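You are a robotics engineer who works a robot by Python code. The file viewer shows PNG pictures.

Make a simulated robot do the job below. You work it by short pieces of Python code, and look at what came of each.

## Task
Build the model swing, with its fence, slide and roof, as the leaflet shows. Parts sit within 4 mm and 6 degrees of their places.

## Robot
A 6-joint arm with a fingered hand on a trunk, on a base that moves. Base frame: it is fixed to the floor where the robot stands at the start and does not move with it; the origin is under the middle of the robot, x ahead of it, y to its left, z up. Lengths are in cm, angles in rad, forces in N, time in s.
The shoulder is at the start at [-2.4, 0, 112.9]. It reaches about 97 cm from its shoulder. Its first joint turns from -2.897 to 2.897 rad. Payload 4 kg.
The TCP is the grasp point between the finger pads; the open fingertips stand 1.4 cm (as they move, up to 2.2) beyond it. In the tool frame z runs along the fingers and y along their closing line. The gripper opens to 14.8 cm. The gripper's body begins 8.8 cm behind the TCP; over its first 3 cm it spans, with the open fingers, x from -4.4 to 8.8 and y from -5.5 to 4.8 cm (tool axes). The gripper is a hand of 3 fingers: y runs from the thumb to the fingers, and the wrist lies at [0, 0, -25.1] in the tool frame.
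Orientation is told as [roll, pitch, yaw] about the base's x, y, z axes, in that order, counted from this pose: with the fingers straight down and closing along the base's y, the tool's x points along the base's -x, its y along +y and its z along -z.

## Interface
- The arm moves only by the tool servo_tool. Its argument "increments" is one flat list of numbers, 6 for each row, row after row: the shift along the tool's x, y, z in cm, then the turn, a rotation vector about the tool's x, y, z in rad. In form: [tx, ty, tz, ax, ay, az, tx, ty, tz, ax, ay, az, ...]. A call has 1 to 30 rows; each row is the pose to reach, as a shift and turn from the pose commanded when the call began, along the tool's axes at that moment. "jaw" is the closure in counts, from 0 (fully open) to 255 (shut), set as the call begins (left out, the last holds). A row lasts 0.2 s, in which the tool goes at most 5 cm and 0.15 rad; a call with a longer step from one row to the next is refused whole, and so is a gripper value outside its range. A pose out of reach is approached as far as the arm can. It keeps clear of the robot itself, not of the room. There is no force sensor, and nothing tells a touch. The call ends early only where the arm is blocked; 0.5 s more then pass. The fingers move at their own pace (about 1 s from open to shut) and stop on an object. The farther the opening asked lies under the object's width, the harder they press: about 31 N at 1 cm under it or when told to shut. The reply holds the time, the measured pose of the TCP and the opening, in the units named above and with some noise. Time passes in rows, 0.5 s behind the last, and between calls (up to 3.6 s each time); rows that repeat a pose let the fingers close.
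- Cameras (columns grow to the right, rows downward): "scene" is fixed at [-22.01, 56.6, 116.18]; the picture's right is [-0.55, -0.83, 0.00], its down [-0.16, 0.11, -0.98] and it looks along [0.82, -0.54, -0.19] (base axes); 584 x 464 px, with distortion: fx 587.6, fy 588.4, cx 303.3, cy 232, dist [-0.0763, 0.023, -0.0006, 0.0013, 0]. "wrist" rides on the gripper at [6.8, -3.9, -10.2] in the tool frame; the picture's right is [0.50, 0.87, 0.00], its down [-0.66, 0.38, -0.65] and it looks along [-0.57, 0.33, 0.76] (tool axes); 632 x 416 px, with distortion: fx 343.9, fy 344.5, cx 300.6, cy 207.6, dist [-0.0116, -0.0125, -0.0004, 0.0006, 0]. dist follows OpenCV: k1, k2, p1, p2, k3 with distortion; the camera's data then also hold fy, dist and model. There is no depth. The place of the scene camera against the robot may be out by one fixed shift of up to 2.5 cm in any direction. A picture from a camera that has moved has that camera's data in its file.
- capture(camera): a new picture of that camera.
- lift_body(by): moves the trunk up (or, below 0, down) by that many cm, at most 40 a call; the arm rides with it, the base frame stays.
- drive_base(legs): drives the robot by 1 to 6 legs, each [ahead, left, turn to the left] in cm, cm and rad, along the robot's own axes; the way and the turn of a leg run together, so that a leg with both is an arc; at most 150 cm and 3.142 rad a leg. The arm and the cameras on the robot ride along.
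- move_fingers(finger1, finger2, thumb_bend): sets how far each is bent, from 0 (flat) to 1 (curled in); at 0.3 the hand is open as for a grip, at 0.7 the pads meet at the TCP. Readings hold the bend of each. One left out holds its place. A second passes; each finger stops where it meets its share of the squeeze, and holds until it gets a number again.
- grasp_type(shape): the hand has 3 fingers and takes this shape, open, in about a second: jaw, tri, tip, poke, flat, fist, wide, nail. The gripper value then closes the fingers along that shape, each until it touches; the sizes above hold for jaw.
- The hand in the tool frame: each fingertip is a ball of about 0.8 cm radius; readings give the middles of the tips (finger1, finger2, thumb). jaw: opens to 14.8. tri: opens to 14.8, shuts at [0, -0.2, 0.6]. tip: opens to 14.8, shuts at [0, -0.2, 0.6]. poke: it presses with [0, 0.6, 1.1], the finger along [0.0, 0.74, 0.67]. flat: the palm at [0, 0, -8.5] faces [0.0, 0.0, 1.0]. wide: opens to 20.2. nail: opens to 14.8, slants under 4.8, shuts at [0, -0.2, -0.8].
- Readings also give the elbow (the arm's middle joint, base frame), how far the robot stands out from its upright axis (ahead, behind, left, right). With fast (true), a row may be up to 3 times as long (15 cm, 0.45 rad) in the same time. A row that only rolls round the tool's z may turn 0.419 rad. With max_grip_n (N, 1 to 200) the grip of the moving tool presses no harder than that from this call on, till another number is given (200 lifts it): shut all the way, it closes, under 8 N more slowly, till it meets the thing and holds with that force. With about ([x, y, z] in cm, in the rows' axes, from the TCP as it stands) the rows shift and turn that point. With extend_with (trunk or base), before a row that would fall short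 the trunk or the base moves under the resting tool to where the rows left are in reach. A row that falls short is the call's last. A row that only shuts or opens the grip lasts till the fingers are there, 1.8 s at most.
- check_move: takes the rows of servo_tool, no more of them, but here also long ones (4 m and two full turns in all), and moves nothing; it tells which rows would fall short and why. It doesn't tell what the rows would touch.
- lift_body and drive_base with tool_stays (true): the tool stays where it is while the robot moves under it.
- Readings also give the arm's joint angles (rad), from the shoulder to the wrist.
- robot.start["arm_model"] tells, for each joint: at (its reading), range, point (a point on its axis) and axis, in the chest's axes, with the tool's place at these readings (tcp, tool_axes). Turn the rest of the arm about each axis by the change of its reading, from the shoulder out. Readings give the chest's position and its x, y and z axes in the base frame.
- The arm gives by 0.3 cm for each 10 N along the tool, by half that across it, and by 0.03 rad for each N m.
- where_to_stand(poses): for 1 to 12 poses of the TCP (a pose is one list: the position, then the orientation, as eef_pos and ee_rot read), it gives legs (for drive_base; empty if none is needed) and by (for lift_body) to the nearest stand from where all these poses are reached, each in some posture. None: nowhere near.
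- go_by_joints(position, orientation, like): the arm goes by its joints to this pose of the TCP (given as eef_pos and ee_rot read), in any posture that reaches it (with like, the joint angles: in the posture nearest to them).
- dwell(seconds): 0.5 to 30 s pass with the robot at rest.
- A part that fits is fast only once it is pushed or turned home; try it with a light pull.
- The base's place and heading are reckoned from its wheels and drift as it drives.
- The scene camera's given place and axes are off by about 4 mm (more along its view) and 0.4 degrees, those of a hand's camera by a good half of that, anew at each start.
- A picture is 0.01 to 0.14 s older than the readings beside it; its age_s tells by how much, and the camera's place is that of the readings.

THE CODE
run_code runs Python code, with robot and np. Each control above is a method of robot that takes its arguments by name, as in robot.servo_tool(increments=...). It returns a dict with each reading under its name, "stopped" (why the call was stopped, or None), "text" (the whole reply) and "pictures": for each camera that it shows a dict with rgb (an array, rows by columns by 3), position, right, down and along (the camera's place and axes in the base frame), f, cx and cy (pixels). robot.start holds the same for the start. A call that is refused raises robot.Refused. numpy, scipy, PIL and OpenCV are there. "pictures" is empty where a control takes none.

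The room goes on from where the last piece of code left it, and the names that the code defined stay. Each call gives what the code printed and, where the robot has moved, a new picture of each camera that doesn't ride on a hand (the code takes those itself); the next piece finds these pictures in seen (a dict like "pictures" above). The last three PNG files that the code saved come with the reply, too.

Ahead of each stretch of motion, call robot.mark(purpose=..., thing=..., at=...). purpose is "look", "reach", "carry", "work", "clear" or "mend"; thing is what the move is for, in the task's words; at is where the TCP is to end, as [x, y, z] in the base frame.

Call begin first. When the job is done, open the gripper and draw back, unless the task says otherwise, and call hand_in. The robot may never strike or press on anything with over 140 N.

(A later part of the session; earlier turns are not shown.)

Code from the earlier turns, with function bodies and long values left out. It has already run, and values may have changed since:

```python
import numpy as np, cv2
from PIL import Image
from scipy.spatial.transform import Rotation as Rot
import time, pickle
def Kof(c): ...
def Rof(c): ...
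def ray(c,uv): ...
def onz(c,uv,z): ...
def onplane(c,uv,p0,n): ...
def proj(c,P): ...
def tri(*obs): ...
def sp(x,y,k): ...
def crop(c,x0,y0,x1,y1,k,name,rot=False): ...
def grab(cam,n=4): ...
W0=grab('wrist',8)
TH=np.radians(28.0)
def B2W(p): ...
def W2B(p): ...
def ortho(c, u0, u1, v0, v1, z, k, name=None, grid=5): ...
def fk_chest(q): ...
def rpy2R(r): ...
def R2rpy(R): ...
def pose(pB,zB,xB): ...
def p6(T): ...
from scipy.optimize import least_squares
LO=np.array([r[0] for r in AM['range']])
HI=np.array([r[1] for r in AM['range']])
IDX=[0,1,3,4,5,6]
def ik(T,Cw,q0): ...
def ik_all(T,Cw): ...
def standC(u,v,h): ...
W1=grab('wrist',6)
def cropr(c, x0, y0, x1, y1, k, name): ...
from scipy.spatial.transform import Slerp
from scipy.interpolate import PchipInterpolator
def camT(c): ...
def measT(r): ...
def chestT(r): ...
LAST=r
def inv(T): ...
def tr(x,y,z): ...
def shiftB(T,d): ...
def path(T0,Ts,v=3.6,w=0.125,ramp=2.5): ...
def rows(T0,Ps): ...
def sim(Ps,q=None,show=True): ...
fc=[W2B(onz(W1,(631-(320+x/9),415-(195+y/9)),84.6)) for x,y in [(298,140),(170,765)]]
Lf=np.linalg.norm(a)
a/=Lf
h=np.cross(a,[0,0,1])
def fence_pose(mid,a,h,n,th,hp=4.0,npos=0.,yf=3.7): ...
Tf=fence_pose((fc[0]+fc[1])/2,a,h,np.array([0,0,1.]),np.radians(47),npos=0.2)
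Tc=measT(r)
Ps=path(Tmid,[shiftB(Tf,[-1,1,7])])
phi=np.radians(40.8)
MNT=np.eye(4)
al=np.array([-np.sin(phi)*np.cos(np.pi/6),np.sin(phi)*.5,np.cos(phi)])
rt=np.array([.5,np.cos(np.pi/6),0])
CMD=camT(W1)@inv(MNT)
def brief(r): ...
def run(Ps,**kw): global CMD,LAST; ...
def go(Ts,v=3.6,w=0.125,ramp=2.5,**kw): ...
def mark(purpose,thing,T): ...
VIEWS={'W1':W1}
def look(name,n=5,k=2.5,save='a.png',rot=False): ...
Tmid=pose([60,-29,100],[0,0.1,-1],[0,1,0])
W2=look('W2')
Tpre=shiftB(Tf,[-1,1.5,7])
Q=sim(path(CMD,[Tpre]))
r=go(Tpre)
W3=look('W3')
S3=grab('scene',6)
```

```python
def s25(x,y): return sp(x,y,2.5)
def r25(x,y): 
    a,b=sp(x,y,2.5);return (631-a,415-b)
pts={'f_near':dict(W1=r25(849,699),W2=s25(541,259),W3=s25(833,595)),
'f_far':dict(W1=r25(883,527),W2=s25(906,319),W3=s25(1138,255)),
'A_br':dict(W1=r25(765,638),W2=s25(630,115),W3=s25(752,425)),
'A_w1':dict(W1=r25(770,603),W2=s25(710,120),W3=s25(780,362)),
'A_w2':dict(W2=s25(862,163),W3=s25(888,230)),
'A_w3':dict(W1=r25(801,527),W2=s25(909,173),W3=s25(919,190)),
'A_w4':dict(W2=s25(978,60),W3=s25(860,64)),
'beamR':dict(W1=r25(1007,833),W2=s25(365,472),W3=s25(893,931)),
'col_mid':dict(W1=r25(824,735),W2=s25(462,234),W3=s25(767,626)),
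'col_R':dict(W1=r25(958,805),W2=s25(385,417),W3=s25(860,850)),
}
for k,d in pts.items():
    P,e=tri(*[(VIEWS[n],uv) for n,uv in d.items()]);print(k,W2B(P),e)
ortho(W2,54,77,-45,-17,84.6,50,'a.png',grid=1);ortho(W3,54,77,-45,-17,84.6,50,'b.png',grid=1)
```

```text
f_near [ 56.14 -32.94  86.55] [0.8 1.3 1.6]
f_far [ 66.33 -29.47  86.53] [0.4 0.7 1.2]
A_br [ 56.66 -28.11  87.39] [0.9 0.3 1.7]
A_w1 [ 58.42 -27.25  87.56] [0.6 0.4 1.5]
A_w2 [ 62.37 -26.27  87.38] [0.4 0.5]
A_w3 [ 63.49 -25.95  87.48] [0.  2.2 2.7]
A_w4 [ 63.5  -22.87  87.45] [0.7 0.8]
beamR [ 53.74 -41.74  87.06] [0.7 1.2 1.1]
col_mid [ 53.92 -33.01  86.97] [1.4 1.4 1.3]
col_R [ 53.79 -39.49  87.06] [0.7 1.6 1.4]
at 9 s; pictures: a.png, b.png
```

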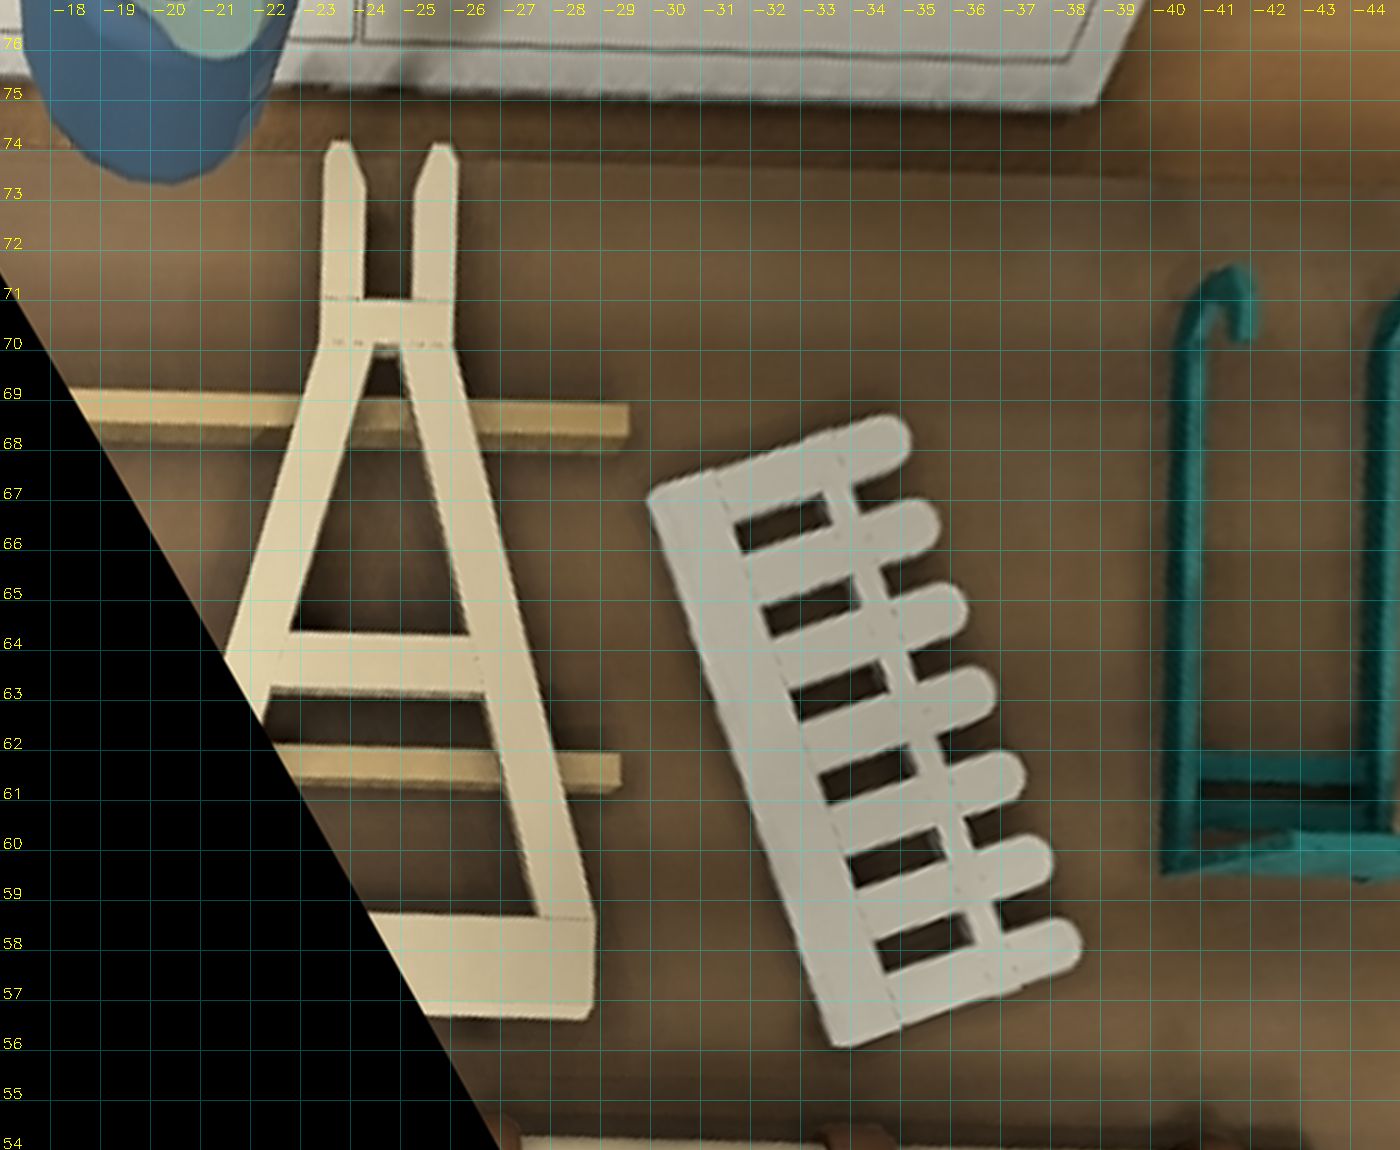

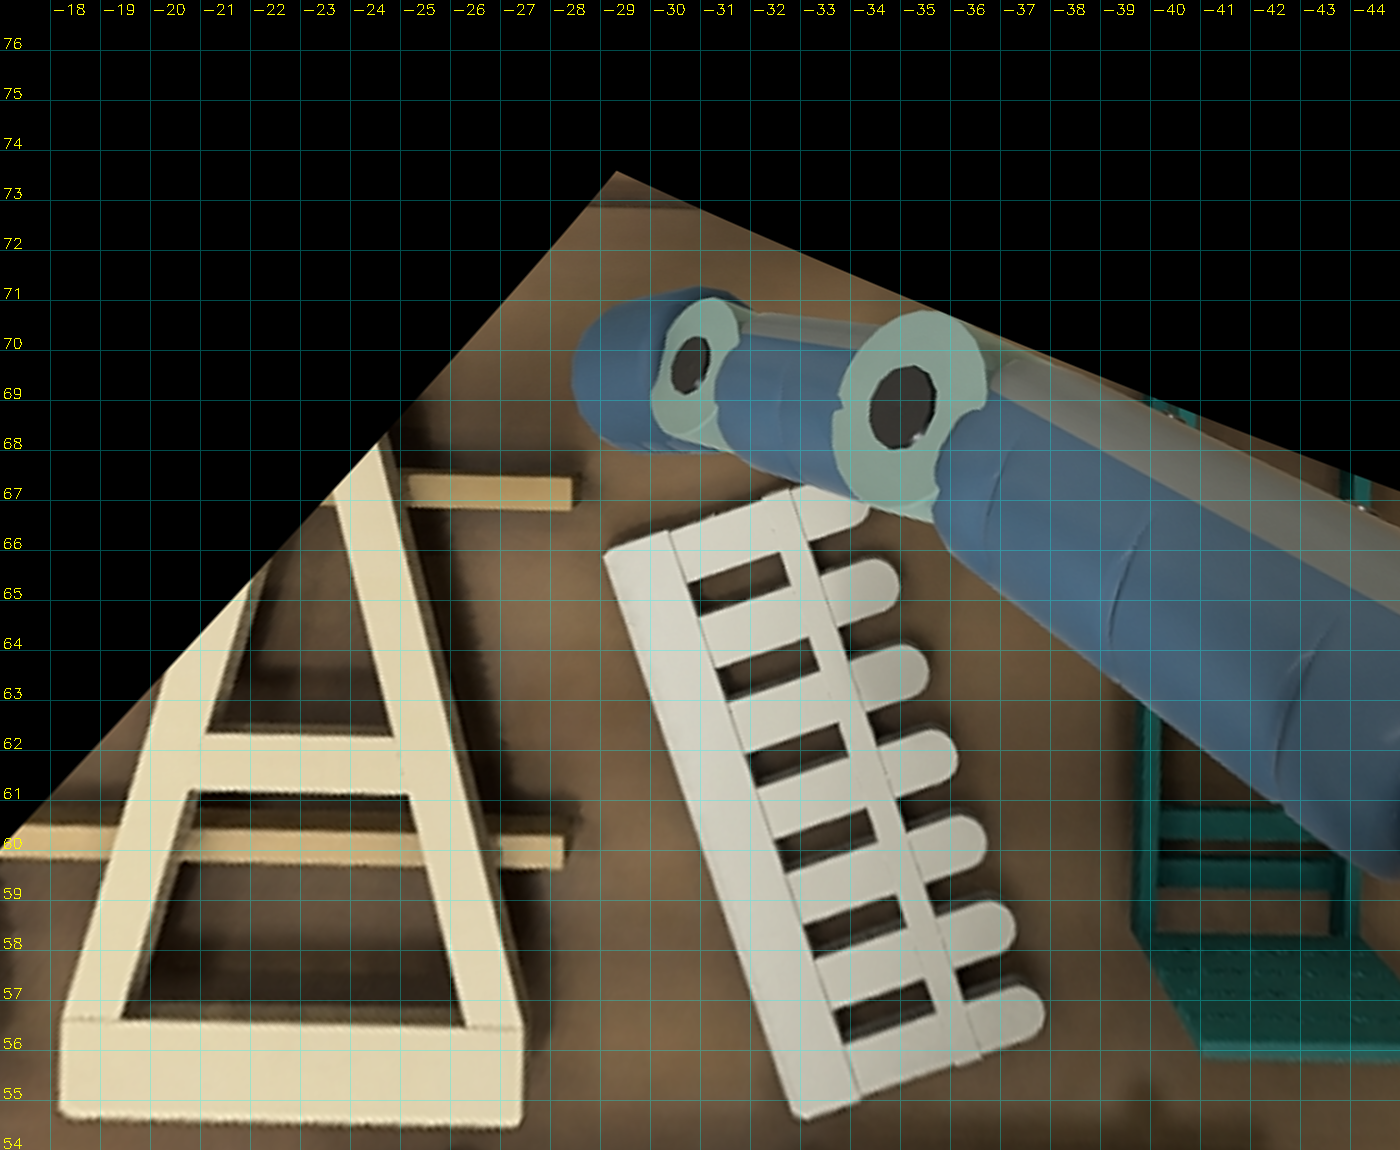

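```python
from scipy.ndimage import map_coordinates, gaussian_filter
RB=Rot.from_euler('z',TH).as_matrix()
PAR=dict(cx=0,cy=0,cz=0,ca=0,cb=0,cc=0, sx=0,sy=0,sz=0,sa=0,sb=0,sc=0)
def tcam(c,P=None):
    P=PAR if P is None else P
    T=camT(c).copy()
    if c['f']>500:
        T[:3,3]+=[P['sx'],P['sy'],P['sz']];T[:3,:3]=T[:3,:3]@Rot.from_rotvec([P['sa'],P['sb'],P['sc']]).as_matrix()
    else:
        D=np.eye(4);D[:3,:3]=Rot.from_rotvec([P['ca'],P['cb'],P['cc']]).as_matrix();D[:3,3]=MNT[:3,:3].T@np.array([P['cx'],P['cy'],P['cz']]);T=T@D
    return T
def cal(c,P=None):
    T=tcam(c,P);d=dict(c);d['position']=T[:3,3];d['right'],d['down'],d['along']=T[:3,0],T[:3,1],T[:3,2];return d
def pj(c,T,PB):
    X=(PB@RB.T-T[:3,3])@T[:3,:3];x=X[:,0]/X[:,2];y=X[:,1]/X[:,2];k1,k2,p1,p2,k3=c['dist'];r2=x*x+y*y;g=1+k1*r2+k2*r2*r2
    return np.stack([c['f']*(x*g+2*p1*x*y+p2*(r2+2*x*x))+c['cx'],c['fy']*(y*g+p1*(r2+2*y*y)+2*p2*x*y)+c['cy']],1)
def xf(T,p): return np.asarray(p,float)@T[:3,:3].T+T[:3,3]
def frameB(o,yaw,rv=(0,0,0)):
    T=np.eye(4);T[:3,:3]=Rot.from_rotvec(rv).as_matrix()@Rot.from_euler('z',yaw).as_matrix();T[:3,3]=o;return T
# 2D outlines: (p0,p1) with material on the left of p0->p1
def fence2d(P):
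    L,w,h1,h2,h3,H=P['fL'],P['fw'],P['fh1'],P['fh2'],P['fh3'],P['fH'];p=P['fp'];E=[]
    E+=[((-L/2+.3,0),(L/2-.3,0)),((L/2,.3),(L/2,h1-.1)),((-L/2,h1-.1),(-L/2,.3))]
    for i in range(7):
        c=(i-3)*p
        E+=[((c+w/2,h1+.2),(c+w/2,h2-.2)),((c-w/2,h2-.2),(c-w/2,h1+.2)),((c+w/2,h3+.2),(c+w/2,H-w/2)),((c-w/2,H-w/2),(c-w/2,h3+.2)),((c+.1,H-.01),(c-.1,H-.01))]
        if i<6:
            a,b=c+w/2+.15,c+p-w/2-.15
            E+=[((b,h1),(a,h1)),((a,h2),(b,h2)),((b,h3),(a,h3))]
    return E
def frame2d(P):
    W,b,r0,r1,t0,t1,H,fo,fi,lw=[P[k] for k in('AW','Ab','Ar0','Ar1','At0','At1','AH','Afo','Afi','Alw')]
    xo=lambda y:W/2+(fo/2-W/2)*(y-b)/(t0-b); xi=lambda y:xo(y)-lw
    R=[((W/2,.4),(W/2,b-.1)),((xo(b+.3),b+.3),(xo(t0-.3),t0-.3)),((fo/2,t0+.2),(fo/2,H-.5)),((fi/2,H-1.2),(fi/2,t1+.2)),
       ((xi(r0-.2),r0-.2),(xi(b+.2),b+.2)),((xi(t0-.8),t0-.8),(xi(r1+.3),r1+.3)),((fo/2-.2,H),(fo/2-.4,H))]
    E=R+[((-q[0],q[1]),(-p[0],p[1])) for p,q in R]
    E+=[((-W/2+.4,0),(W/2-.4,0)),((xi(b)-.3,b),(-xi(b)+.3,b)),((-xi(r0)+.3,r0),(xi(r0)-.3,r0)),((xi(r1)-.3,r1),(-xi(r1)+.3,r1)),((fi/2-.15,t1),(-fi/2+.15,t1))]
    return E
def plate(E,T,t):
    # rows: p0,p1 on +z face, outward normal, thickness vector, face normal
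    E=np.array(E,float);n=len(E);p0=np.c_[E[:,0],np.full(n,t/2)];p1=np.c_[E[:,1],np.full(n,t/2)]
    d=p1-p0;m=np.c_[d[:,1],-d[:,0],np.zeros(n)];m/=np.linalg.norm(m,axis=1)[:,None]
    return xf(T,p0),xf(T,p1),m@T[:3,:3].T,-t*T[:3,2]
def gray(c): return c['rgb'].astype(float)@np.array([.3,.5,.2])
def measure(c,T,geo,R,chan,thr,sides,inside=None,step=2.):
    p0,p1,m,tv=geo;img=chan(c);cb=W2B(T[:3,3]);out=[]
    H_,W_=img.shape
    for i in range(len(p0)):
        front=np.dot(cb-p0[i],-tv)>0;vis=np.dot(cb-p0[i],m[i])>0
        if vis and not sides and np.dot(cb-p0[i],m[i])/np.linalg.norm(cb-p0[i])>0.03: continue
        k=float(vis==front)
        a,b=p0[i]+k*tv,p1[i]+k*tv
        if min((B2W(a)-T[:3,3])@T[:3,2],(B2W(b)-T[:3,3])@T[:3,2])<1: continue
        uv=pj(c,T,np.array([a,b]));n=int(min(60,max(1,np.linalg.norm(uv[1]-uv[0])/step)))
        s=(np.arange(n)+.5)/n;X=a+np.outer(s,b-a);uv=pj(c,T,X);tg=pj(c,T,X+.01*(b-a))-uv;tg/=np.linalg.norm(tg,axis=1)[:,None]+1e-12
        nn=np.c_[tg[:,1],-tg[:,0]];nn*=np.sign(np.sum(nn*(pj(c,T,X+.01*m[i])-uv),1))[:,None]
        ds=np.arange(-R-1,R+1.01,.25)
        for j in range(n):
            if not(4<uv[j,0]<W_-5 and 4<uv[j,1]<H_-5): continue
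            q=uv[j]+np.outer(ds,nn[j]);pr=np.mean([map_coordinates(img,[q[:,1]+e*tg[j,1],q[:,0]+e*tg[j,0]],order=1,mode='nearest') for e in(-.7,0,.7)],0)
            g=pr[:-6]-pr[6:];dd=ds[3:-3];kx=np.argmax(g)
            if g[kx]<thr or kx in(0,len(g)-1): continue
            lo,hi=max(0,kx-4),min(len(g),kx+5);wg=np.maximum(g[lo:hi]-.6*g[kx],0);d0=(wg*dd[lo:hi]).sum()/wg.sum()
            e=uv[j]+d0*nn[j]
            if inside is not None:
                z=e-1.8*nn[j];col=c['rgb'][int(np.clip(round(z[1]),0,H_-1)),int(np.clip(round(z[0]),0,W_-1))].astype(float)
                if not inside(col): continue
            out.append((i,k,s[j],e[0],e[1],nn[j,0],nn[j,1]))
    return np.array(out).reshape(-1,7)
def resid(c,T,geo,M):
    p0,p1,m,tv=geo;i=M[:,0].astype(int);X=p0[i]+(p1[i]-p0[i])*M[:,2:3]+M[:,1:2]*tv
    return np.sum((pj(c,T,X)-M[:,3:5])*M[:,5:7],1)
def fit(items,free,Rs=(4,2.5,1.5),prior={},ptsobs=[],verbose=True):
    # items: (viewname, geofn, dict(options))
    for R in Rs:
        Ms=[measure(VIEWS[v],tcam(VIEWS[v]),g(PAR),R,o.get('chan',gray),o.get('thr',25),o.get('sides',False),o.get('inside')) for v,g,o in items]
        def f(x):
            P=dict(PAR);P.update(zip(free,x));G={};r=[]
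            for (v,g,o),M in zip(items,Ms):
                if g not in G:G[g]=g(P)
                if len(M): r.append(o.get('w',1)*resid(VIEWS[v],tcam(VIEWS[v],P),G[g],M))
            for v,fn,uv,w in ptsobs: r.append(w*(pj(VIEWS[v],tcam(VIEWS[v],P),np.array([fn(P)]))[0]-np.array(uv)))
            r.append(np.array([(P[k]-m)/s for k,(m,s) in prior.items()]))
            return np.concatenate(r)
        sol=least_squares(f,[PAR[k] for k in free],loss='soft_l1',f_scale=.4,x_scale='jac',max_nfev=25)
        PAR.update(zip(free,map(float,sol.x)))
    if verbose:
        for (v,g,o),M in zip(items,Ms):
            if len(M): e=resid(VIEWS[v],tcam(VIEWS[v]),g(PAR),M);print(v,g.__name__,len(M),'med %.2f mean %.2f'%(np.median(np.abs(e)),np.mean(e)))
        sd=np.sqrt(np.diag(np.linalg.pinv(sol.jac.T@sol.jac)))*.5
        print({k:(round(PAR[k],4),round(float(s),3)) for k,s in zip(free,sd)})
    return Ms
def overlay(v,geos,box=None,k=2.5,name='a.png',rot=False,back=True,pts=[]):
    c=VIEWS[v];T=tcam(c);H_,W_=c['rgb'].shape[:2];x0,y0,x1,y1=box or (0,0,W_,H_)
    im=np.array(Image.fromarray(c['rgb']).crop((x0,y0,x1,y1)).resize((int((x1-x0)*k),int((y1-y0)*k)),Image.BICUBIC))
    cv=lambda uv:tuple(np.clip(np.round(((uv-[x0,y0]+.5)*k-.5)*16),-1e6,1e6).astype(int).tolist())
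    for g in geos:
        p0,p1,m,tv=g(PAR) if callable(g) else g
        for off,col in([(tv,(0,160,255))] if back else [])+[(0*tv,(255,0,255))]:
            ok=((B2W(p0)-T[:3,3])@T[:3,2]>1)&((B2W(p1)-T[:3,3])@T[:3,2]>1)
            for a,b in zip(pj(c,T,p0+off)[ok],pj(c,T,p1+off)[ok]): cv2.line(im,cv(a),cv(b),col,1,cv2.LINE_AA,4)
    for p in pts: cv2.circle(im,cv(pj(c,T,np.array([p],float))[0]),48,(255,255,0),1,cv2.LINE_AA,4)
    im=Image.fromarray(im);(im.rotate(180) if rot else im).save(name)
PAR.update(fL=10.8,fw=1.,fh1=1.35,fh2=3.2,fh3=3.7,fH=5.05,fp=1.63,ft=.5,fu=61.24,fv=-31.2,fz=86.53,fy=np.arctan2(-3.47,-10.19)+2*np.pi,
 AW=8.05,Ab=1.8,Ar0=5.8,Ar1=6.8,At0=12.,At1=12.75,AH=15.5,Afo=2.4,Afi=.9,Alw=1.,At=.6,Az=87.45,A2u=56.75,A2v=-24.15,A2y=-np.pi/2-.02,A1u=56.95,A1v=-13.9,A1y=-np.pi/2-.02)
def g_fence(P): return plate(fence2d(P),frameB([P['fu'],P['fv'],P['fz']-P['ft']/2],P['fy']),P['ft'])
def g_A2(P): return plate(frame2d(P),frameB([P['A2u'],P['A2v'],P['Az']-P['At']/2],P['A2y']),P['At'])
def g_A1(P): return plate(frame2d(P),frameB([P['A1u'],P['A1v'],P['Az']-P['At']/2],P['A1y']),P['At'])
bright=dict(inside=lambda c:c[0]>130 and c[0]>=c[2] and c[0]>=c[1]-6 and c[2]>.62*c[0],thr=30)
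ITEMS=[(v,g,bright) for v in('W1','W2','W3') for g in(g_fence,g_A2)]+[('W1',g_A1,bright),('W3',g_A1,bright)]
CP={'cx':(0,.1),'cy':(0,.1),'cz':(0,.1),'ca':(0,.002),'cb':(0,.002),'cc':(0,.002)}
t0=time.time()
fit(ITEMS,'fu fv fz fy Az A2u A2v A2y A1u A1v cx cy cz ca cb cc'.split(),Rs=(4,3),prior=CP)
FREE='fu fv fz fy Az A2u A2v A2y A1u A1v A1y cx cy cz ca cb cc fL fw fh1 fh2 fh3 fH fp AW Ab Ar0 Ar1 At0 At1 AH Afo Afi Alw'.split()
fit(ITEMS,FREE,Rs=(2.5,1.5),prior=CP);print(time.time()-t0)
overlay('W3',[g_fence,g_A2,g_A1],(220,0,560,310),4.5,'a.png');overlay('W2',[g_fence,g_A2],(200,0,500,200),5,'b.png');overlay('W1',[g_fence,g_A2,g_A1],(230,115,440,280),7,'c.png',True)
```

```text
W1 g_fence 105 med 0.18 mean -0.07
W1 g_A2 101 med 0.22 mean 0.05
W2 g_fence 141 med 0.44 mean -0.16
W2 g_A2 215 med 0.08 mean -0.07
W3 g_fence 218 med 0.34 mean 0.04
W3 g_A2 192 med 0.36 mean -0.11
W1 g_A1 95 med 0.21 mean 0.07
W3 g_A1 19 med 0.18 mean -0.10
{'fu': (61.1736, 0.015), 'fv': (-31.1682, 0.016), 'fz': (86.4667, 0.03), 'fy': (3.4664, 0.002), 'Az': (87.3583, 0.026), 'A2u': (56.6487, 0.013), 'A2v': (-24.2215, 0.016), 'A2y': (-1.5984, 0.001), 'A1u': (56.8689, 0.018), 'A1v': (-14.3856, 0.03), 'cx': (-0.0592, 0.034), 'cy': (0.0973, 0.025), 'cz': (-0.129, 0.033), 'ca': (0.0067, 0.001), 'cb': (-0.003, 0.001), 'cc': (0.0004, 0.001)}
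W1 g_fence 104 med 0.08 mean -0.00
W1 g_A2 99 med 0.07 mean 0.00
W2 g_fence 141 med 0.07 mean -0.01
W2 g_A2 215 med 0.04 mean -0.01
W3 g_fence 211 med 0.04 mean 0.01
W3 g_A2 191 med 0.05 mean 0.00
W1 g_A1 93 med 0.06 mean 0.03
W3 g_A1 17 med 0.07 mean 0.03
{'fu': (61.1789, 0.016), 'fv': (-31.1018, 0.021), 'fz': (86.3945, 0.049), 'fy': (3.4623, 0.001), 'Az': (87.2655, 0.042), 'A2u': (56.7007, 0.013), 'A2v': (-24.1383, 0.034), 'A2y': (-1.6025, 0.001), 'A1u': (56.9991, 0.022), 'A1v': (-14.1589, 0.054), 'A1y': (-1.603, 0.003), 'cx': (0.0402, 0.054), 'cy': (-0.0148, 0.025), 'cz': (0.0357, 0.033), 'ca': (0.0023, 0.001), 'cb': (-0.001, 0.001), 'cc': (0.0067, 0.001), 'fL': (11.0128, 0.033), 'fw': (1.0016, 0.009), 'fh1': (1.3155, 0.016), 'fh2': (3.0734, 0.011), 'fh3': (3.6371, 0.017), 'fH': (4.9687, 0.015), 'fp': (1.6453, 0.005), 'AW': (8.0274, 0.021), 'Ab': (1.7913, 0.01), 'Ar0': (5.7161, 0.017), 'Ar1': (6.8025, 0.018), 'At0': (11.9951, 0.038), 'At1': (12.8008, 0.034), 'AH': (15.5907, 0.055), 'Afo': (2.4058, 0.012), 'Afi': (0.8695, 0.023), 'Alw': (1.0605, 0.01)}
5.2644665241241455
at 9 s; pictures: a.png, b.png, c.png
```

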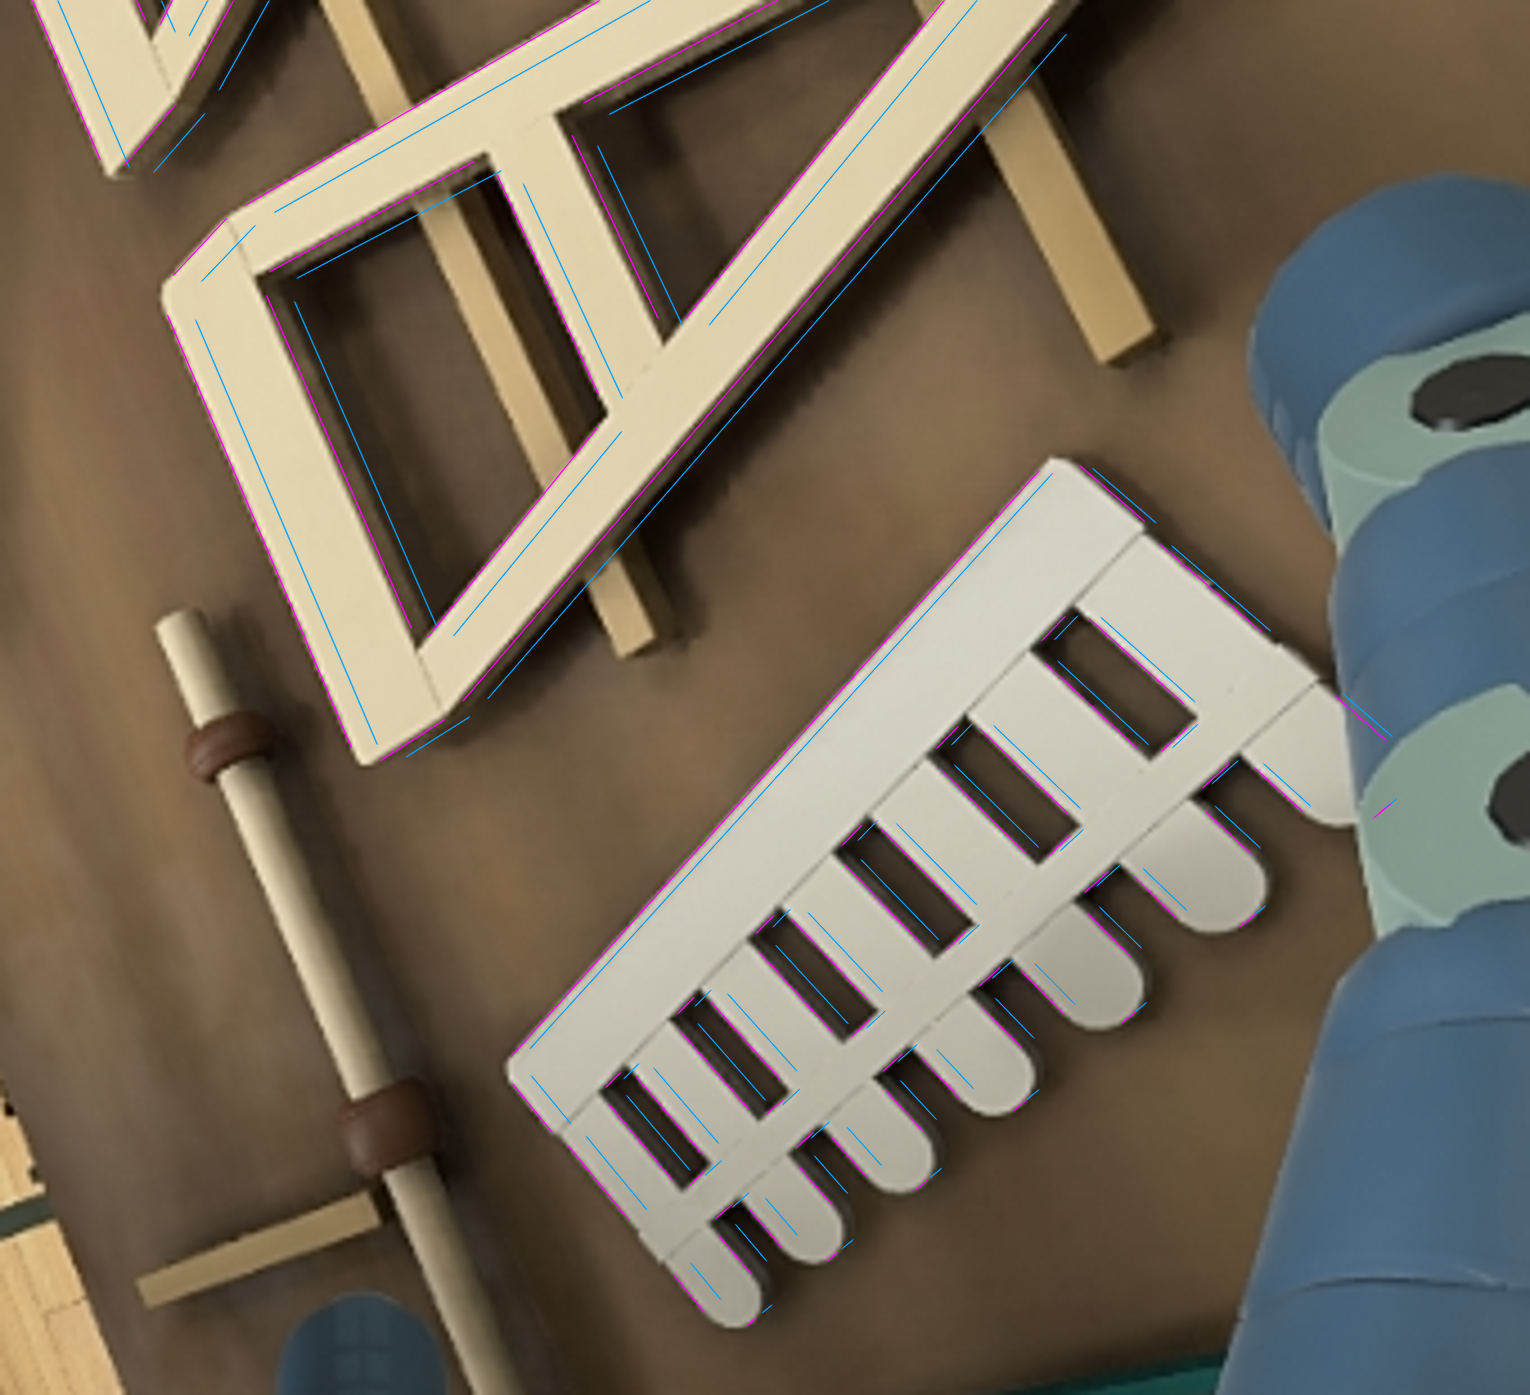

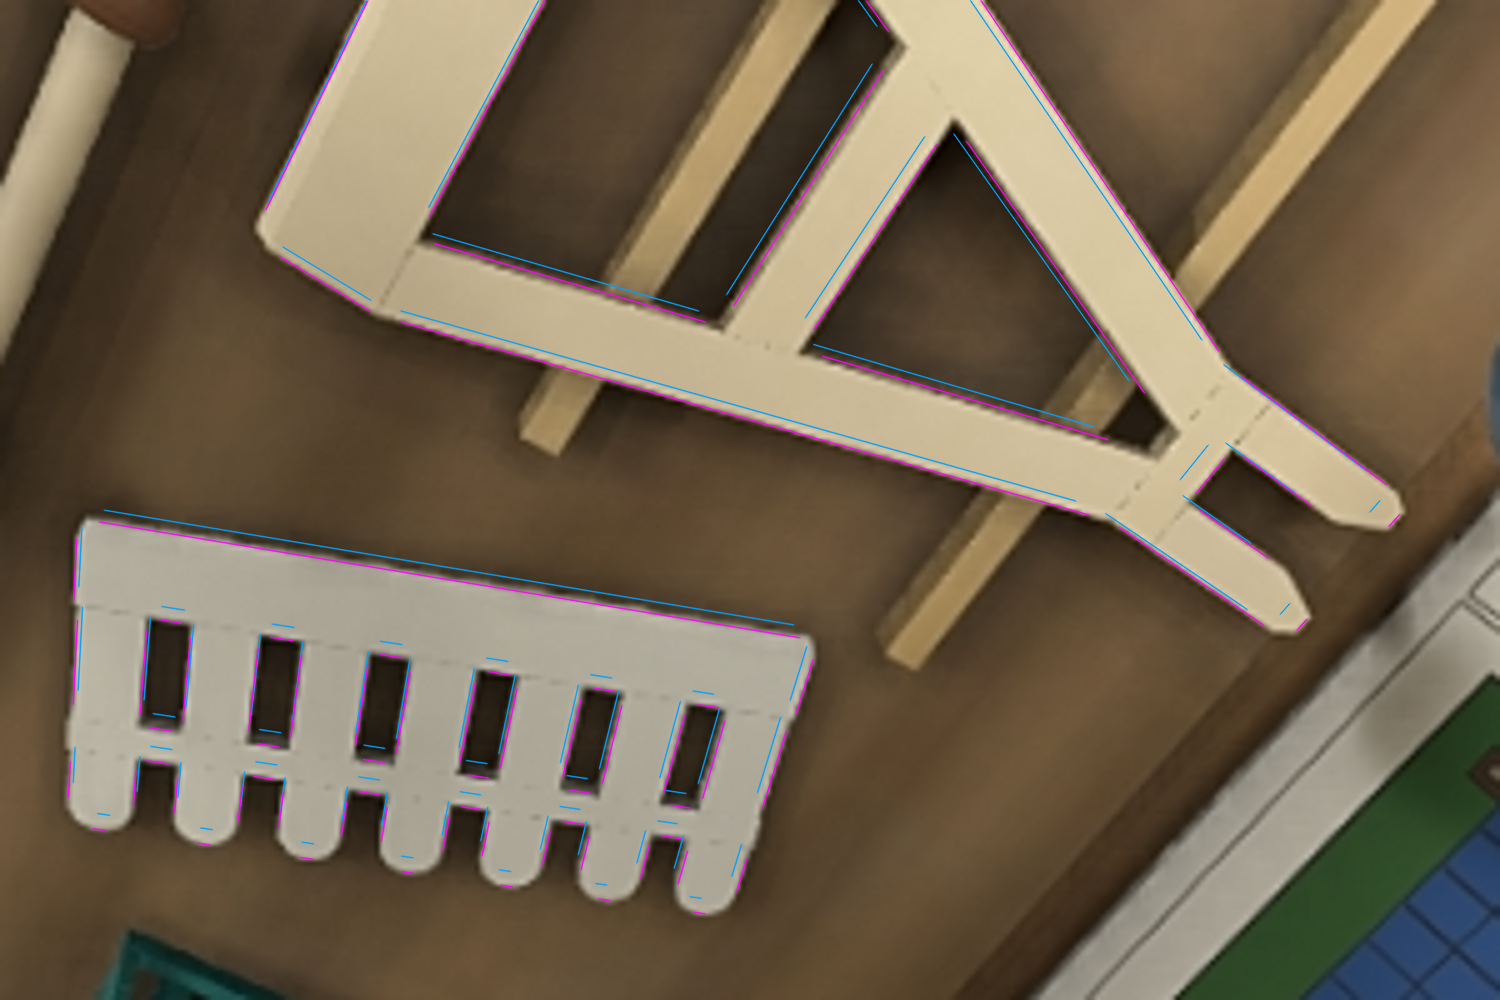

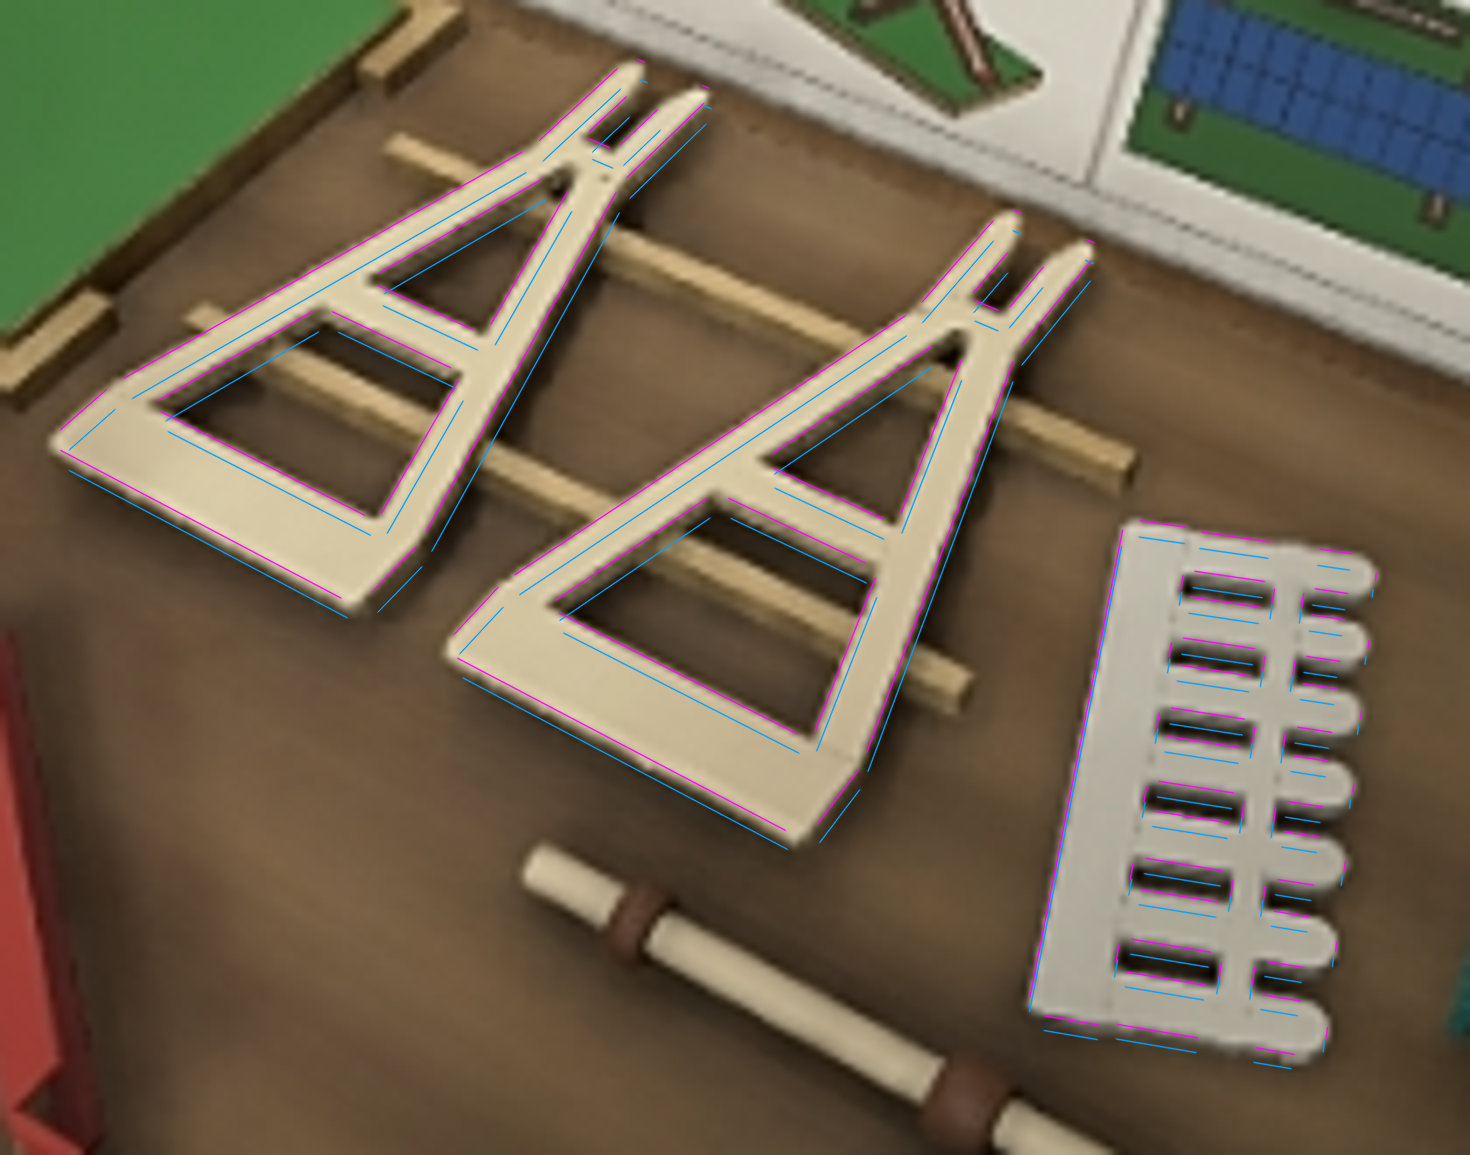

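```python
def toB(T):
    M=np.eye(4);M[:3,:3]=RB.T;return M@T
def toW(T):
    M=np.eye(4);M[:3,:3]=RB;return M@T
def ballgeo(c,centres,rad):
    cb=W2B(tcam(c)[:3,3]);A=[];B=[]
    for p in centres:
        d=p-cb;L=np.linalg.norm(d);d/=L;e1=np.cross(d,[.3,.2,1]);e1/=np.linalg.norm(e1);e2=np.cross(d,e1);t=np.linspace(0,2*np.pi,33)
        q=p+rad*L/np.sqrt(L*L-rad*rad)*(np.outer(np.cos(t),e1)+np.outer(np.sin(t),e2));A+=list(q[:-1]);B+=list(q[1:])
    return np.array(A),np.array(B),np.array(A),np.zeros(3)
tips=xf(toB(W3['tool']),W3['r']['fingertips']);print(tips)
overlay('W3',[ballgeo(W3,tips,.8)],None,2.5,'a.png',back=False)
VIEWS['S3']=S3
C1,C2,C3=[cal(VIEWS[n]) for n in('W1','W2','W3')]
def triB(**o):
    P,e=tri(*[(cal(VIEWS[n]),uv) for n,uv in o.items()]);return W2B(P),e
def cp(x,y,box,k): a,b=sp(x,y,k);return (a+box[0],b+box[1])
def cpr(x,y,box,k): a,b=sp(x,y,k);return (box[2]-1-a,box[3]-1-b)
b3=(220,0,560,310);b2=(200,0,500,200);b1=(230,115,440,280)
print('rail top',triB(W3=cp(1103,363,b3,4.5),W2=cp(885,653,b2,5),W1=cpr(1118,472,b1,7)))
print('rail top',triB(W3=cp(1157,328,b3,4.5),W2=cp(915,671,b2,5),W1=cpr(1135,454,b1,7)))
print('rail bot',triB(W2=cp(877,630,b2,5),W1=cpr(1127,493,b1,7)))
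print('board corner',triB(W2=s25(792,703),W1=r25(1205,568)))
print('seat top',triB(W3=s25(988,852),W2=s25(523,543),W1=sp(632-(320+757/9),416-(195+648/9),1)))
print('seat top',triB(W3=s25(1072,1036),W2=s25(505,608)))
overlay('S3',[g_fence,g_A2,g_A1,ballgeo(S3,tips,.8)],(150,190,380,340),6,'b.png',back=False)
```

```text
[[ 69.61 -30.96  91.44]
 [ 56.18 -35.48  91.44]
 [ 60.22 -25.25 100.44]]
rail top (array([ 67.2 , -28.91,  86.76]), array([0.7, 1. , 0.7]))
rail top (array([ 67.78, -28.94,  86.76]), array([0.3, 0.8, 0.5]))
rail bot (array([ 67.35, -28.94,  85.92]), array([0.5, 0.3]))
board corner (array([ 72.04, -45.63,  86.26]), array([0.9, 0.7]))
seat top (array([ 59.07, -39.24,  89.88]), array([9.7, 8.3, 1.9]))
seat top (array([ 59.19, -43.08,  89.28]), array([0.4, 0.3]))
at 9 s; pictures: a.png, b.png
```

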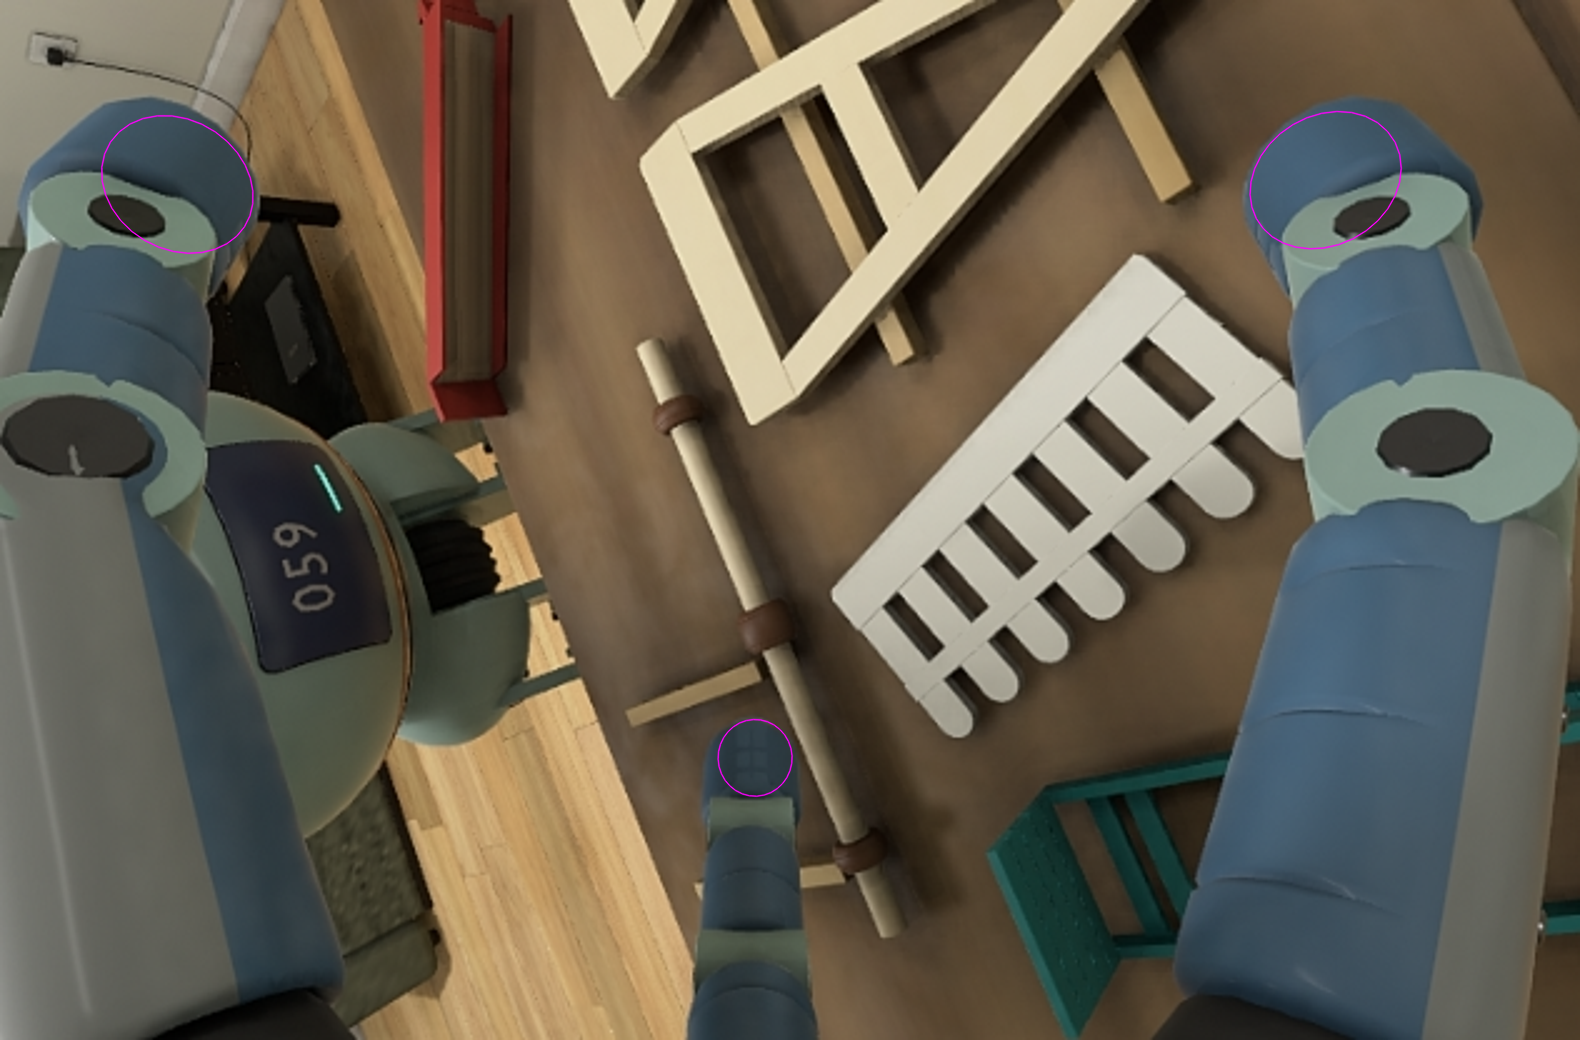

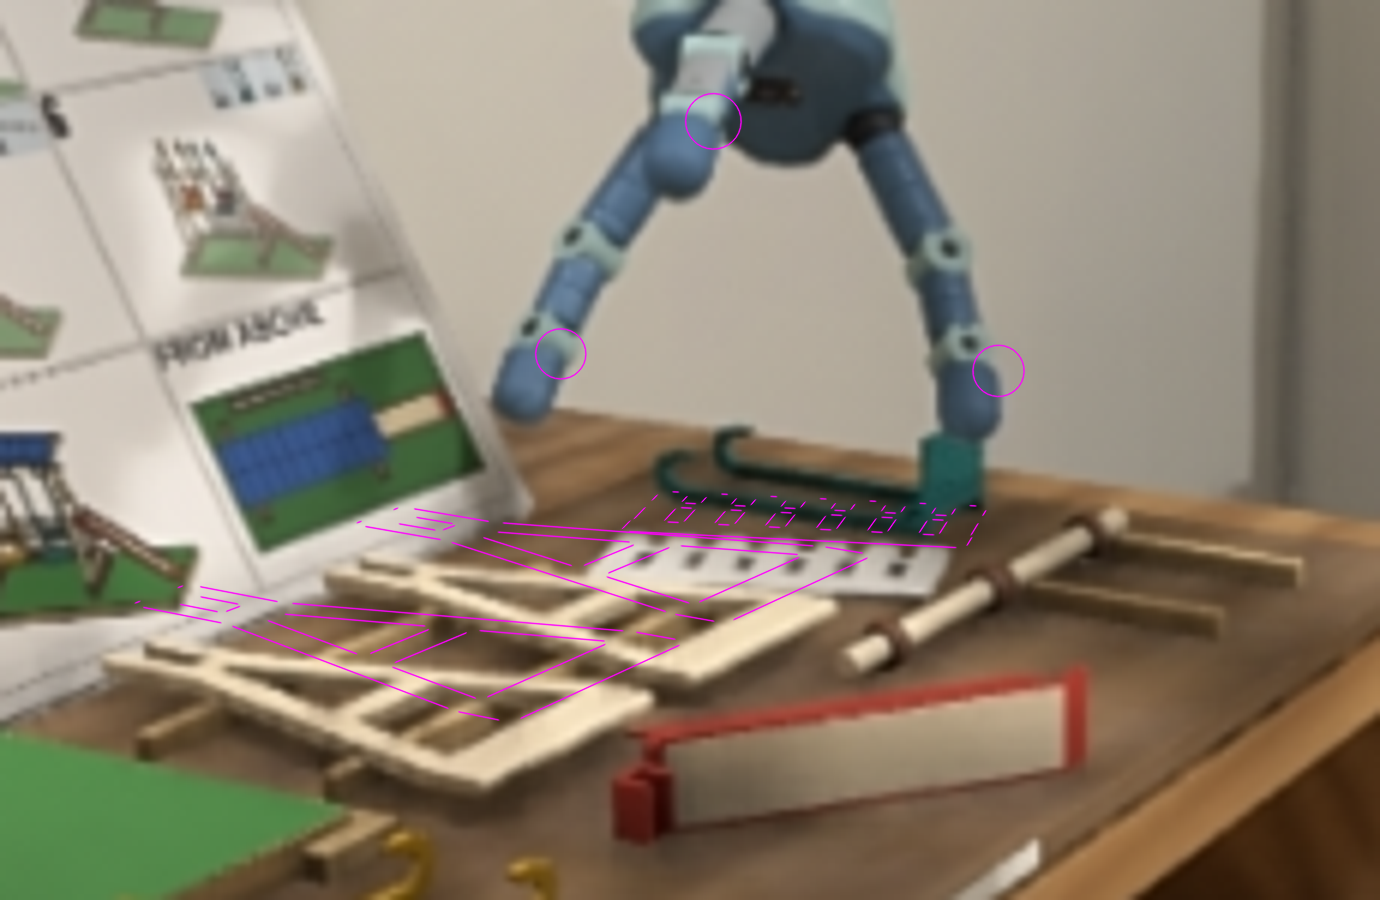

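```python
ZB=85.97
PAR['ft']=.4;PAR['At']=.5
PAR.update(sx=0,sy=0,sz=0)
TF=frameB([PAR['fu'],PAR['fv'],ZB],PAR['fy'])
h=TF[:3,1];o=TF[:3,3];n=np.array([0,0,1.]);print(o,h)
TILT=np.radians(47)
def pinch_pose(o,h,n,th,hp,npos,yf,zf):
    z=-(np.cos(th)*n+np.sin(th)*h);x=np.cross(n,h);y=np.cross(z,x)
    return pose(o+hp*h+npos*n-yf*y-zf*z,z,x)
T1=pinch_pose(o,h,n,TILT,4.05,0.8+1.5,3.65,0.9)
print(W2B(T1[:3,3]),W2B(CMD[:3,3]))
mark('reach','fence',T1)
r=go(T1,v=2,jaw=26,max_grip_n=8)
print(r['fingertips'])
r=robot.move_fingers(thumb_bend=0.85);LAST=r;print(r['text'])
W4=look('W4',save=None)
tips=xf(toB(W4['tool']),r['fingertips']);print(tips, xf(inv(TF),tips))
overlay('W4',[g_fence,ballgeo(W4,tips,.8)],None,2.5,'a.png',back=False)
```

```text
[ 61.18 -31.1   85.97] [ 0.32 -0.95  0.  ]
[ 61.88 -33.21  91.55] [ 62.09 -30.9   94.92]
t 10.4 stop None posB [ 61.68 -33.23  91.39] err [-0.2  -0.02 -0.16] rot [-0.003, -0.005, -0.003] w 13.2 bend [0.34, 0.34, 0.35] q [0.513, 1.127, 0.0, 0.817, 0.567, 1.747, 0.614]
[[6.44, 3.69, 0.56], [-6.39, 3.72, 0.64], [0.02, -7.43, 0.63]]
t: 11.7
eef_pos: [70.06, -0.36, 91.43]
ee_rot: [-0.817, 0.001, -2.327]
width: 8.76
shape: fingers
bend: [0.34, 0.34, 0.39]
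fingertips: [[6.58, 3.72, 0.58], [-6.39, 3.72, 0.64], [-0.05, -4.22, 0.84]]
joint angles: [0.513, 1.126, 0.0, 0.819, 0.567, 1.745, 0.614]
elbow: [51.24, -11.38, 121.59]
trunk travel left (down, up): [-27.8, 3.9]
robot x, y, heading: [16.21, -9.66, 0.479]
stands out: [64.0, 27.6, 33.4, 40.3]
chest position: [11.83, -12.19, 113.21]
chest axes: [[0.878, 0.4608, -0.1292], [-0.4647, 0.8855, 0.0], [0.1144, 0.06, 0.9916]]
W4 tool-cmd [0.   0.08 0.02] [-0.0047, -0.0037, -0.0054] sd [0. 0. 0.]
[[ 68.81 -33.14  88.38]
 [ 56.51 -37.27  88.32]
 [ 60.72 -29.94  93.98]] [[-6.6   4.34  2.41]
 [ 6.37  4.38  2.35]
 [ 0.07 -1.25  8.01]]
at 12 s; pictures: scene, a.png
```

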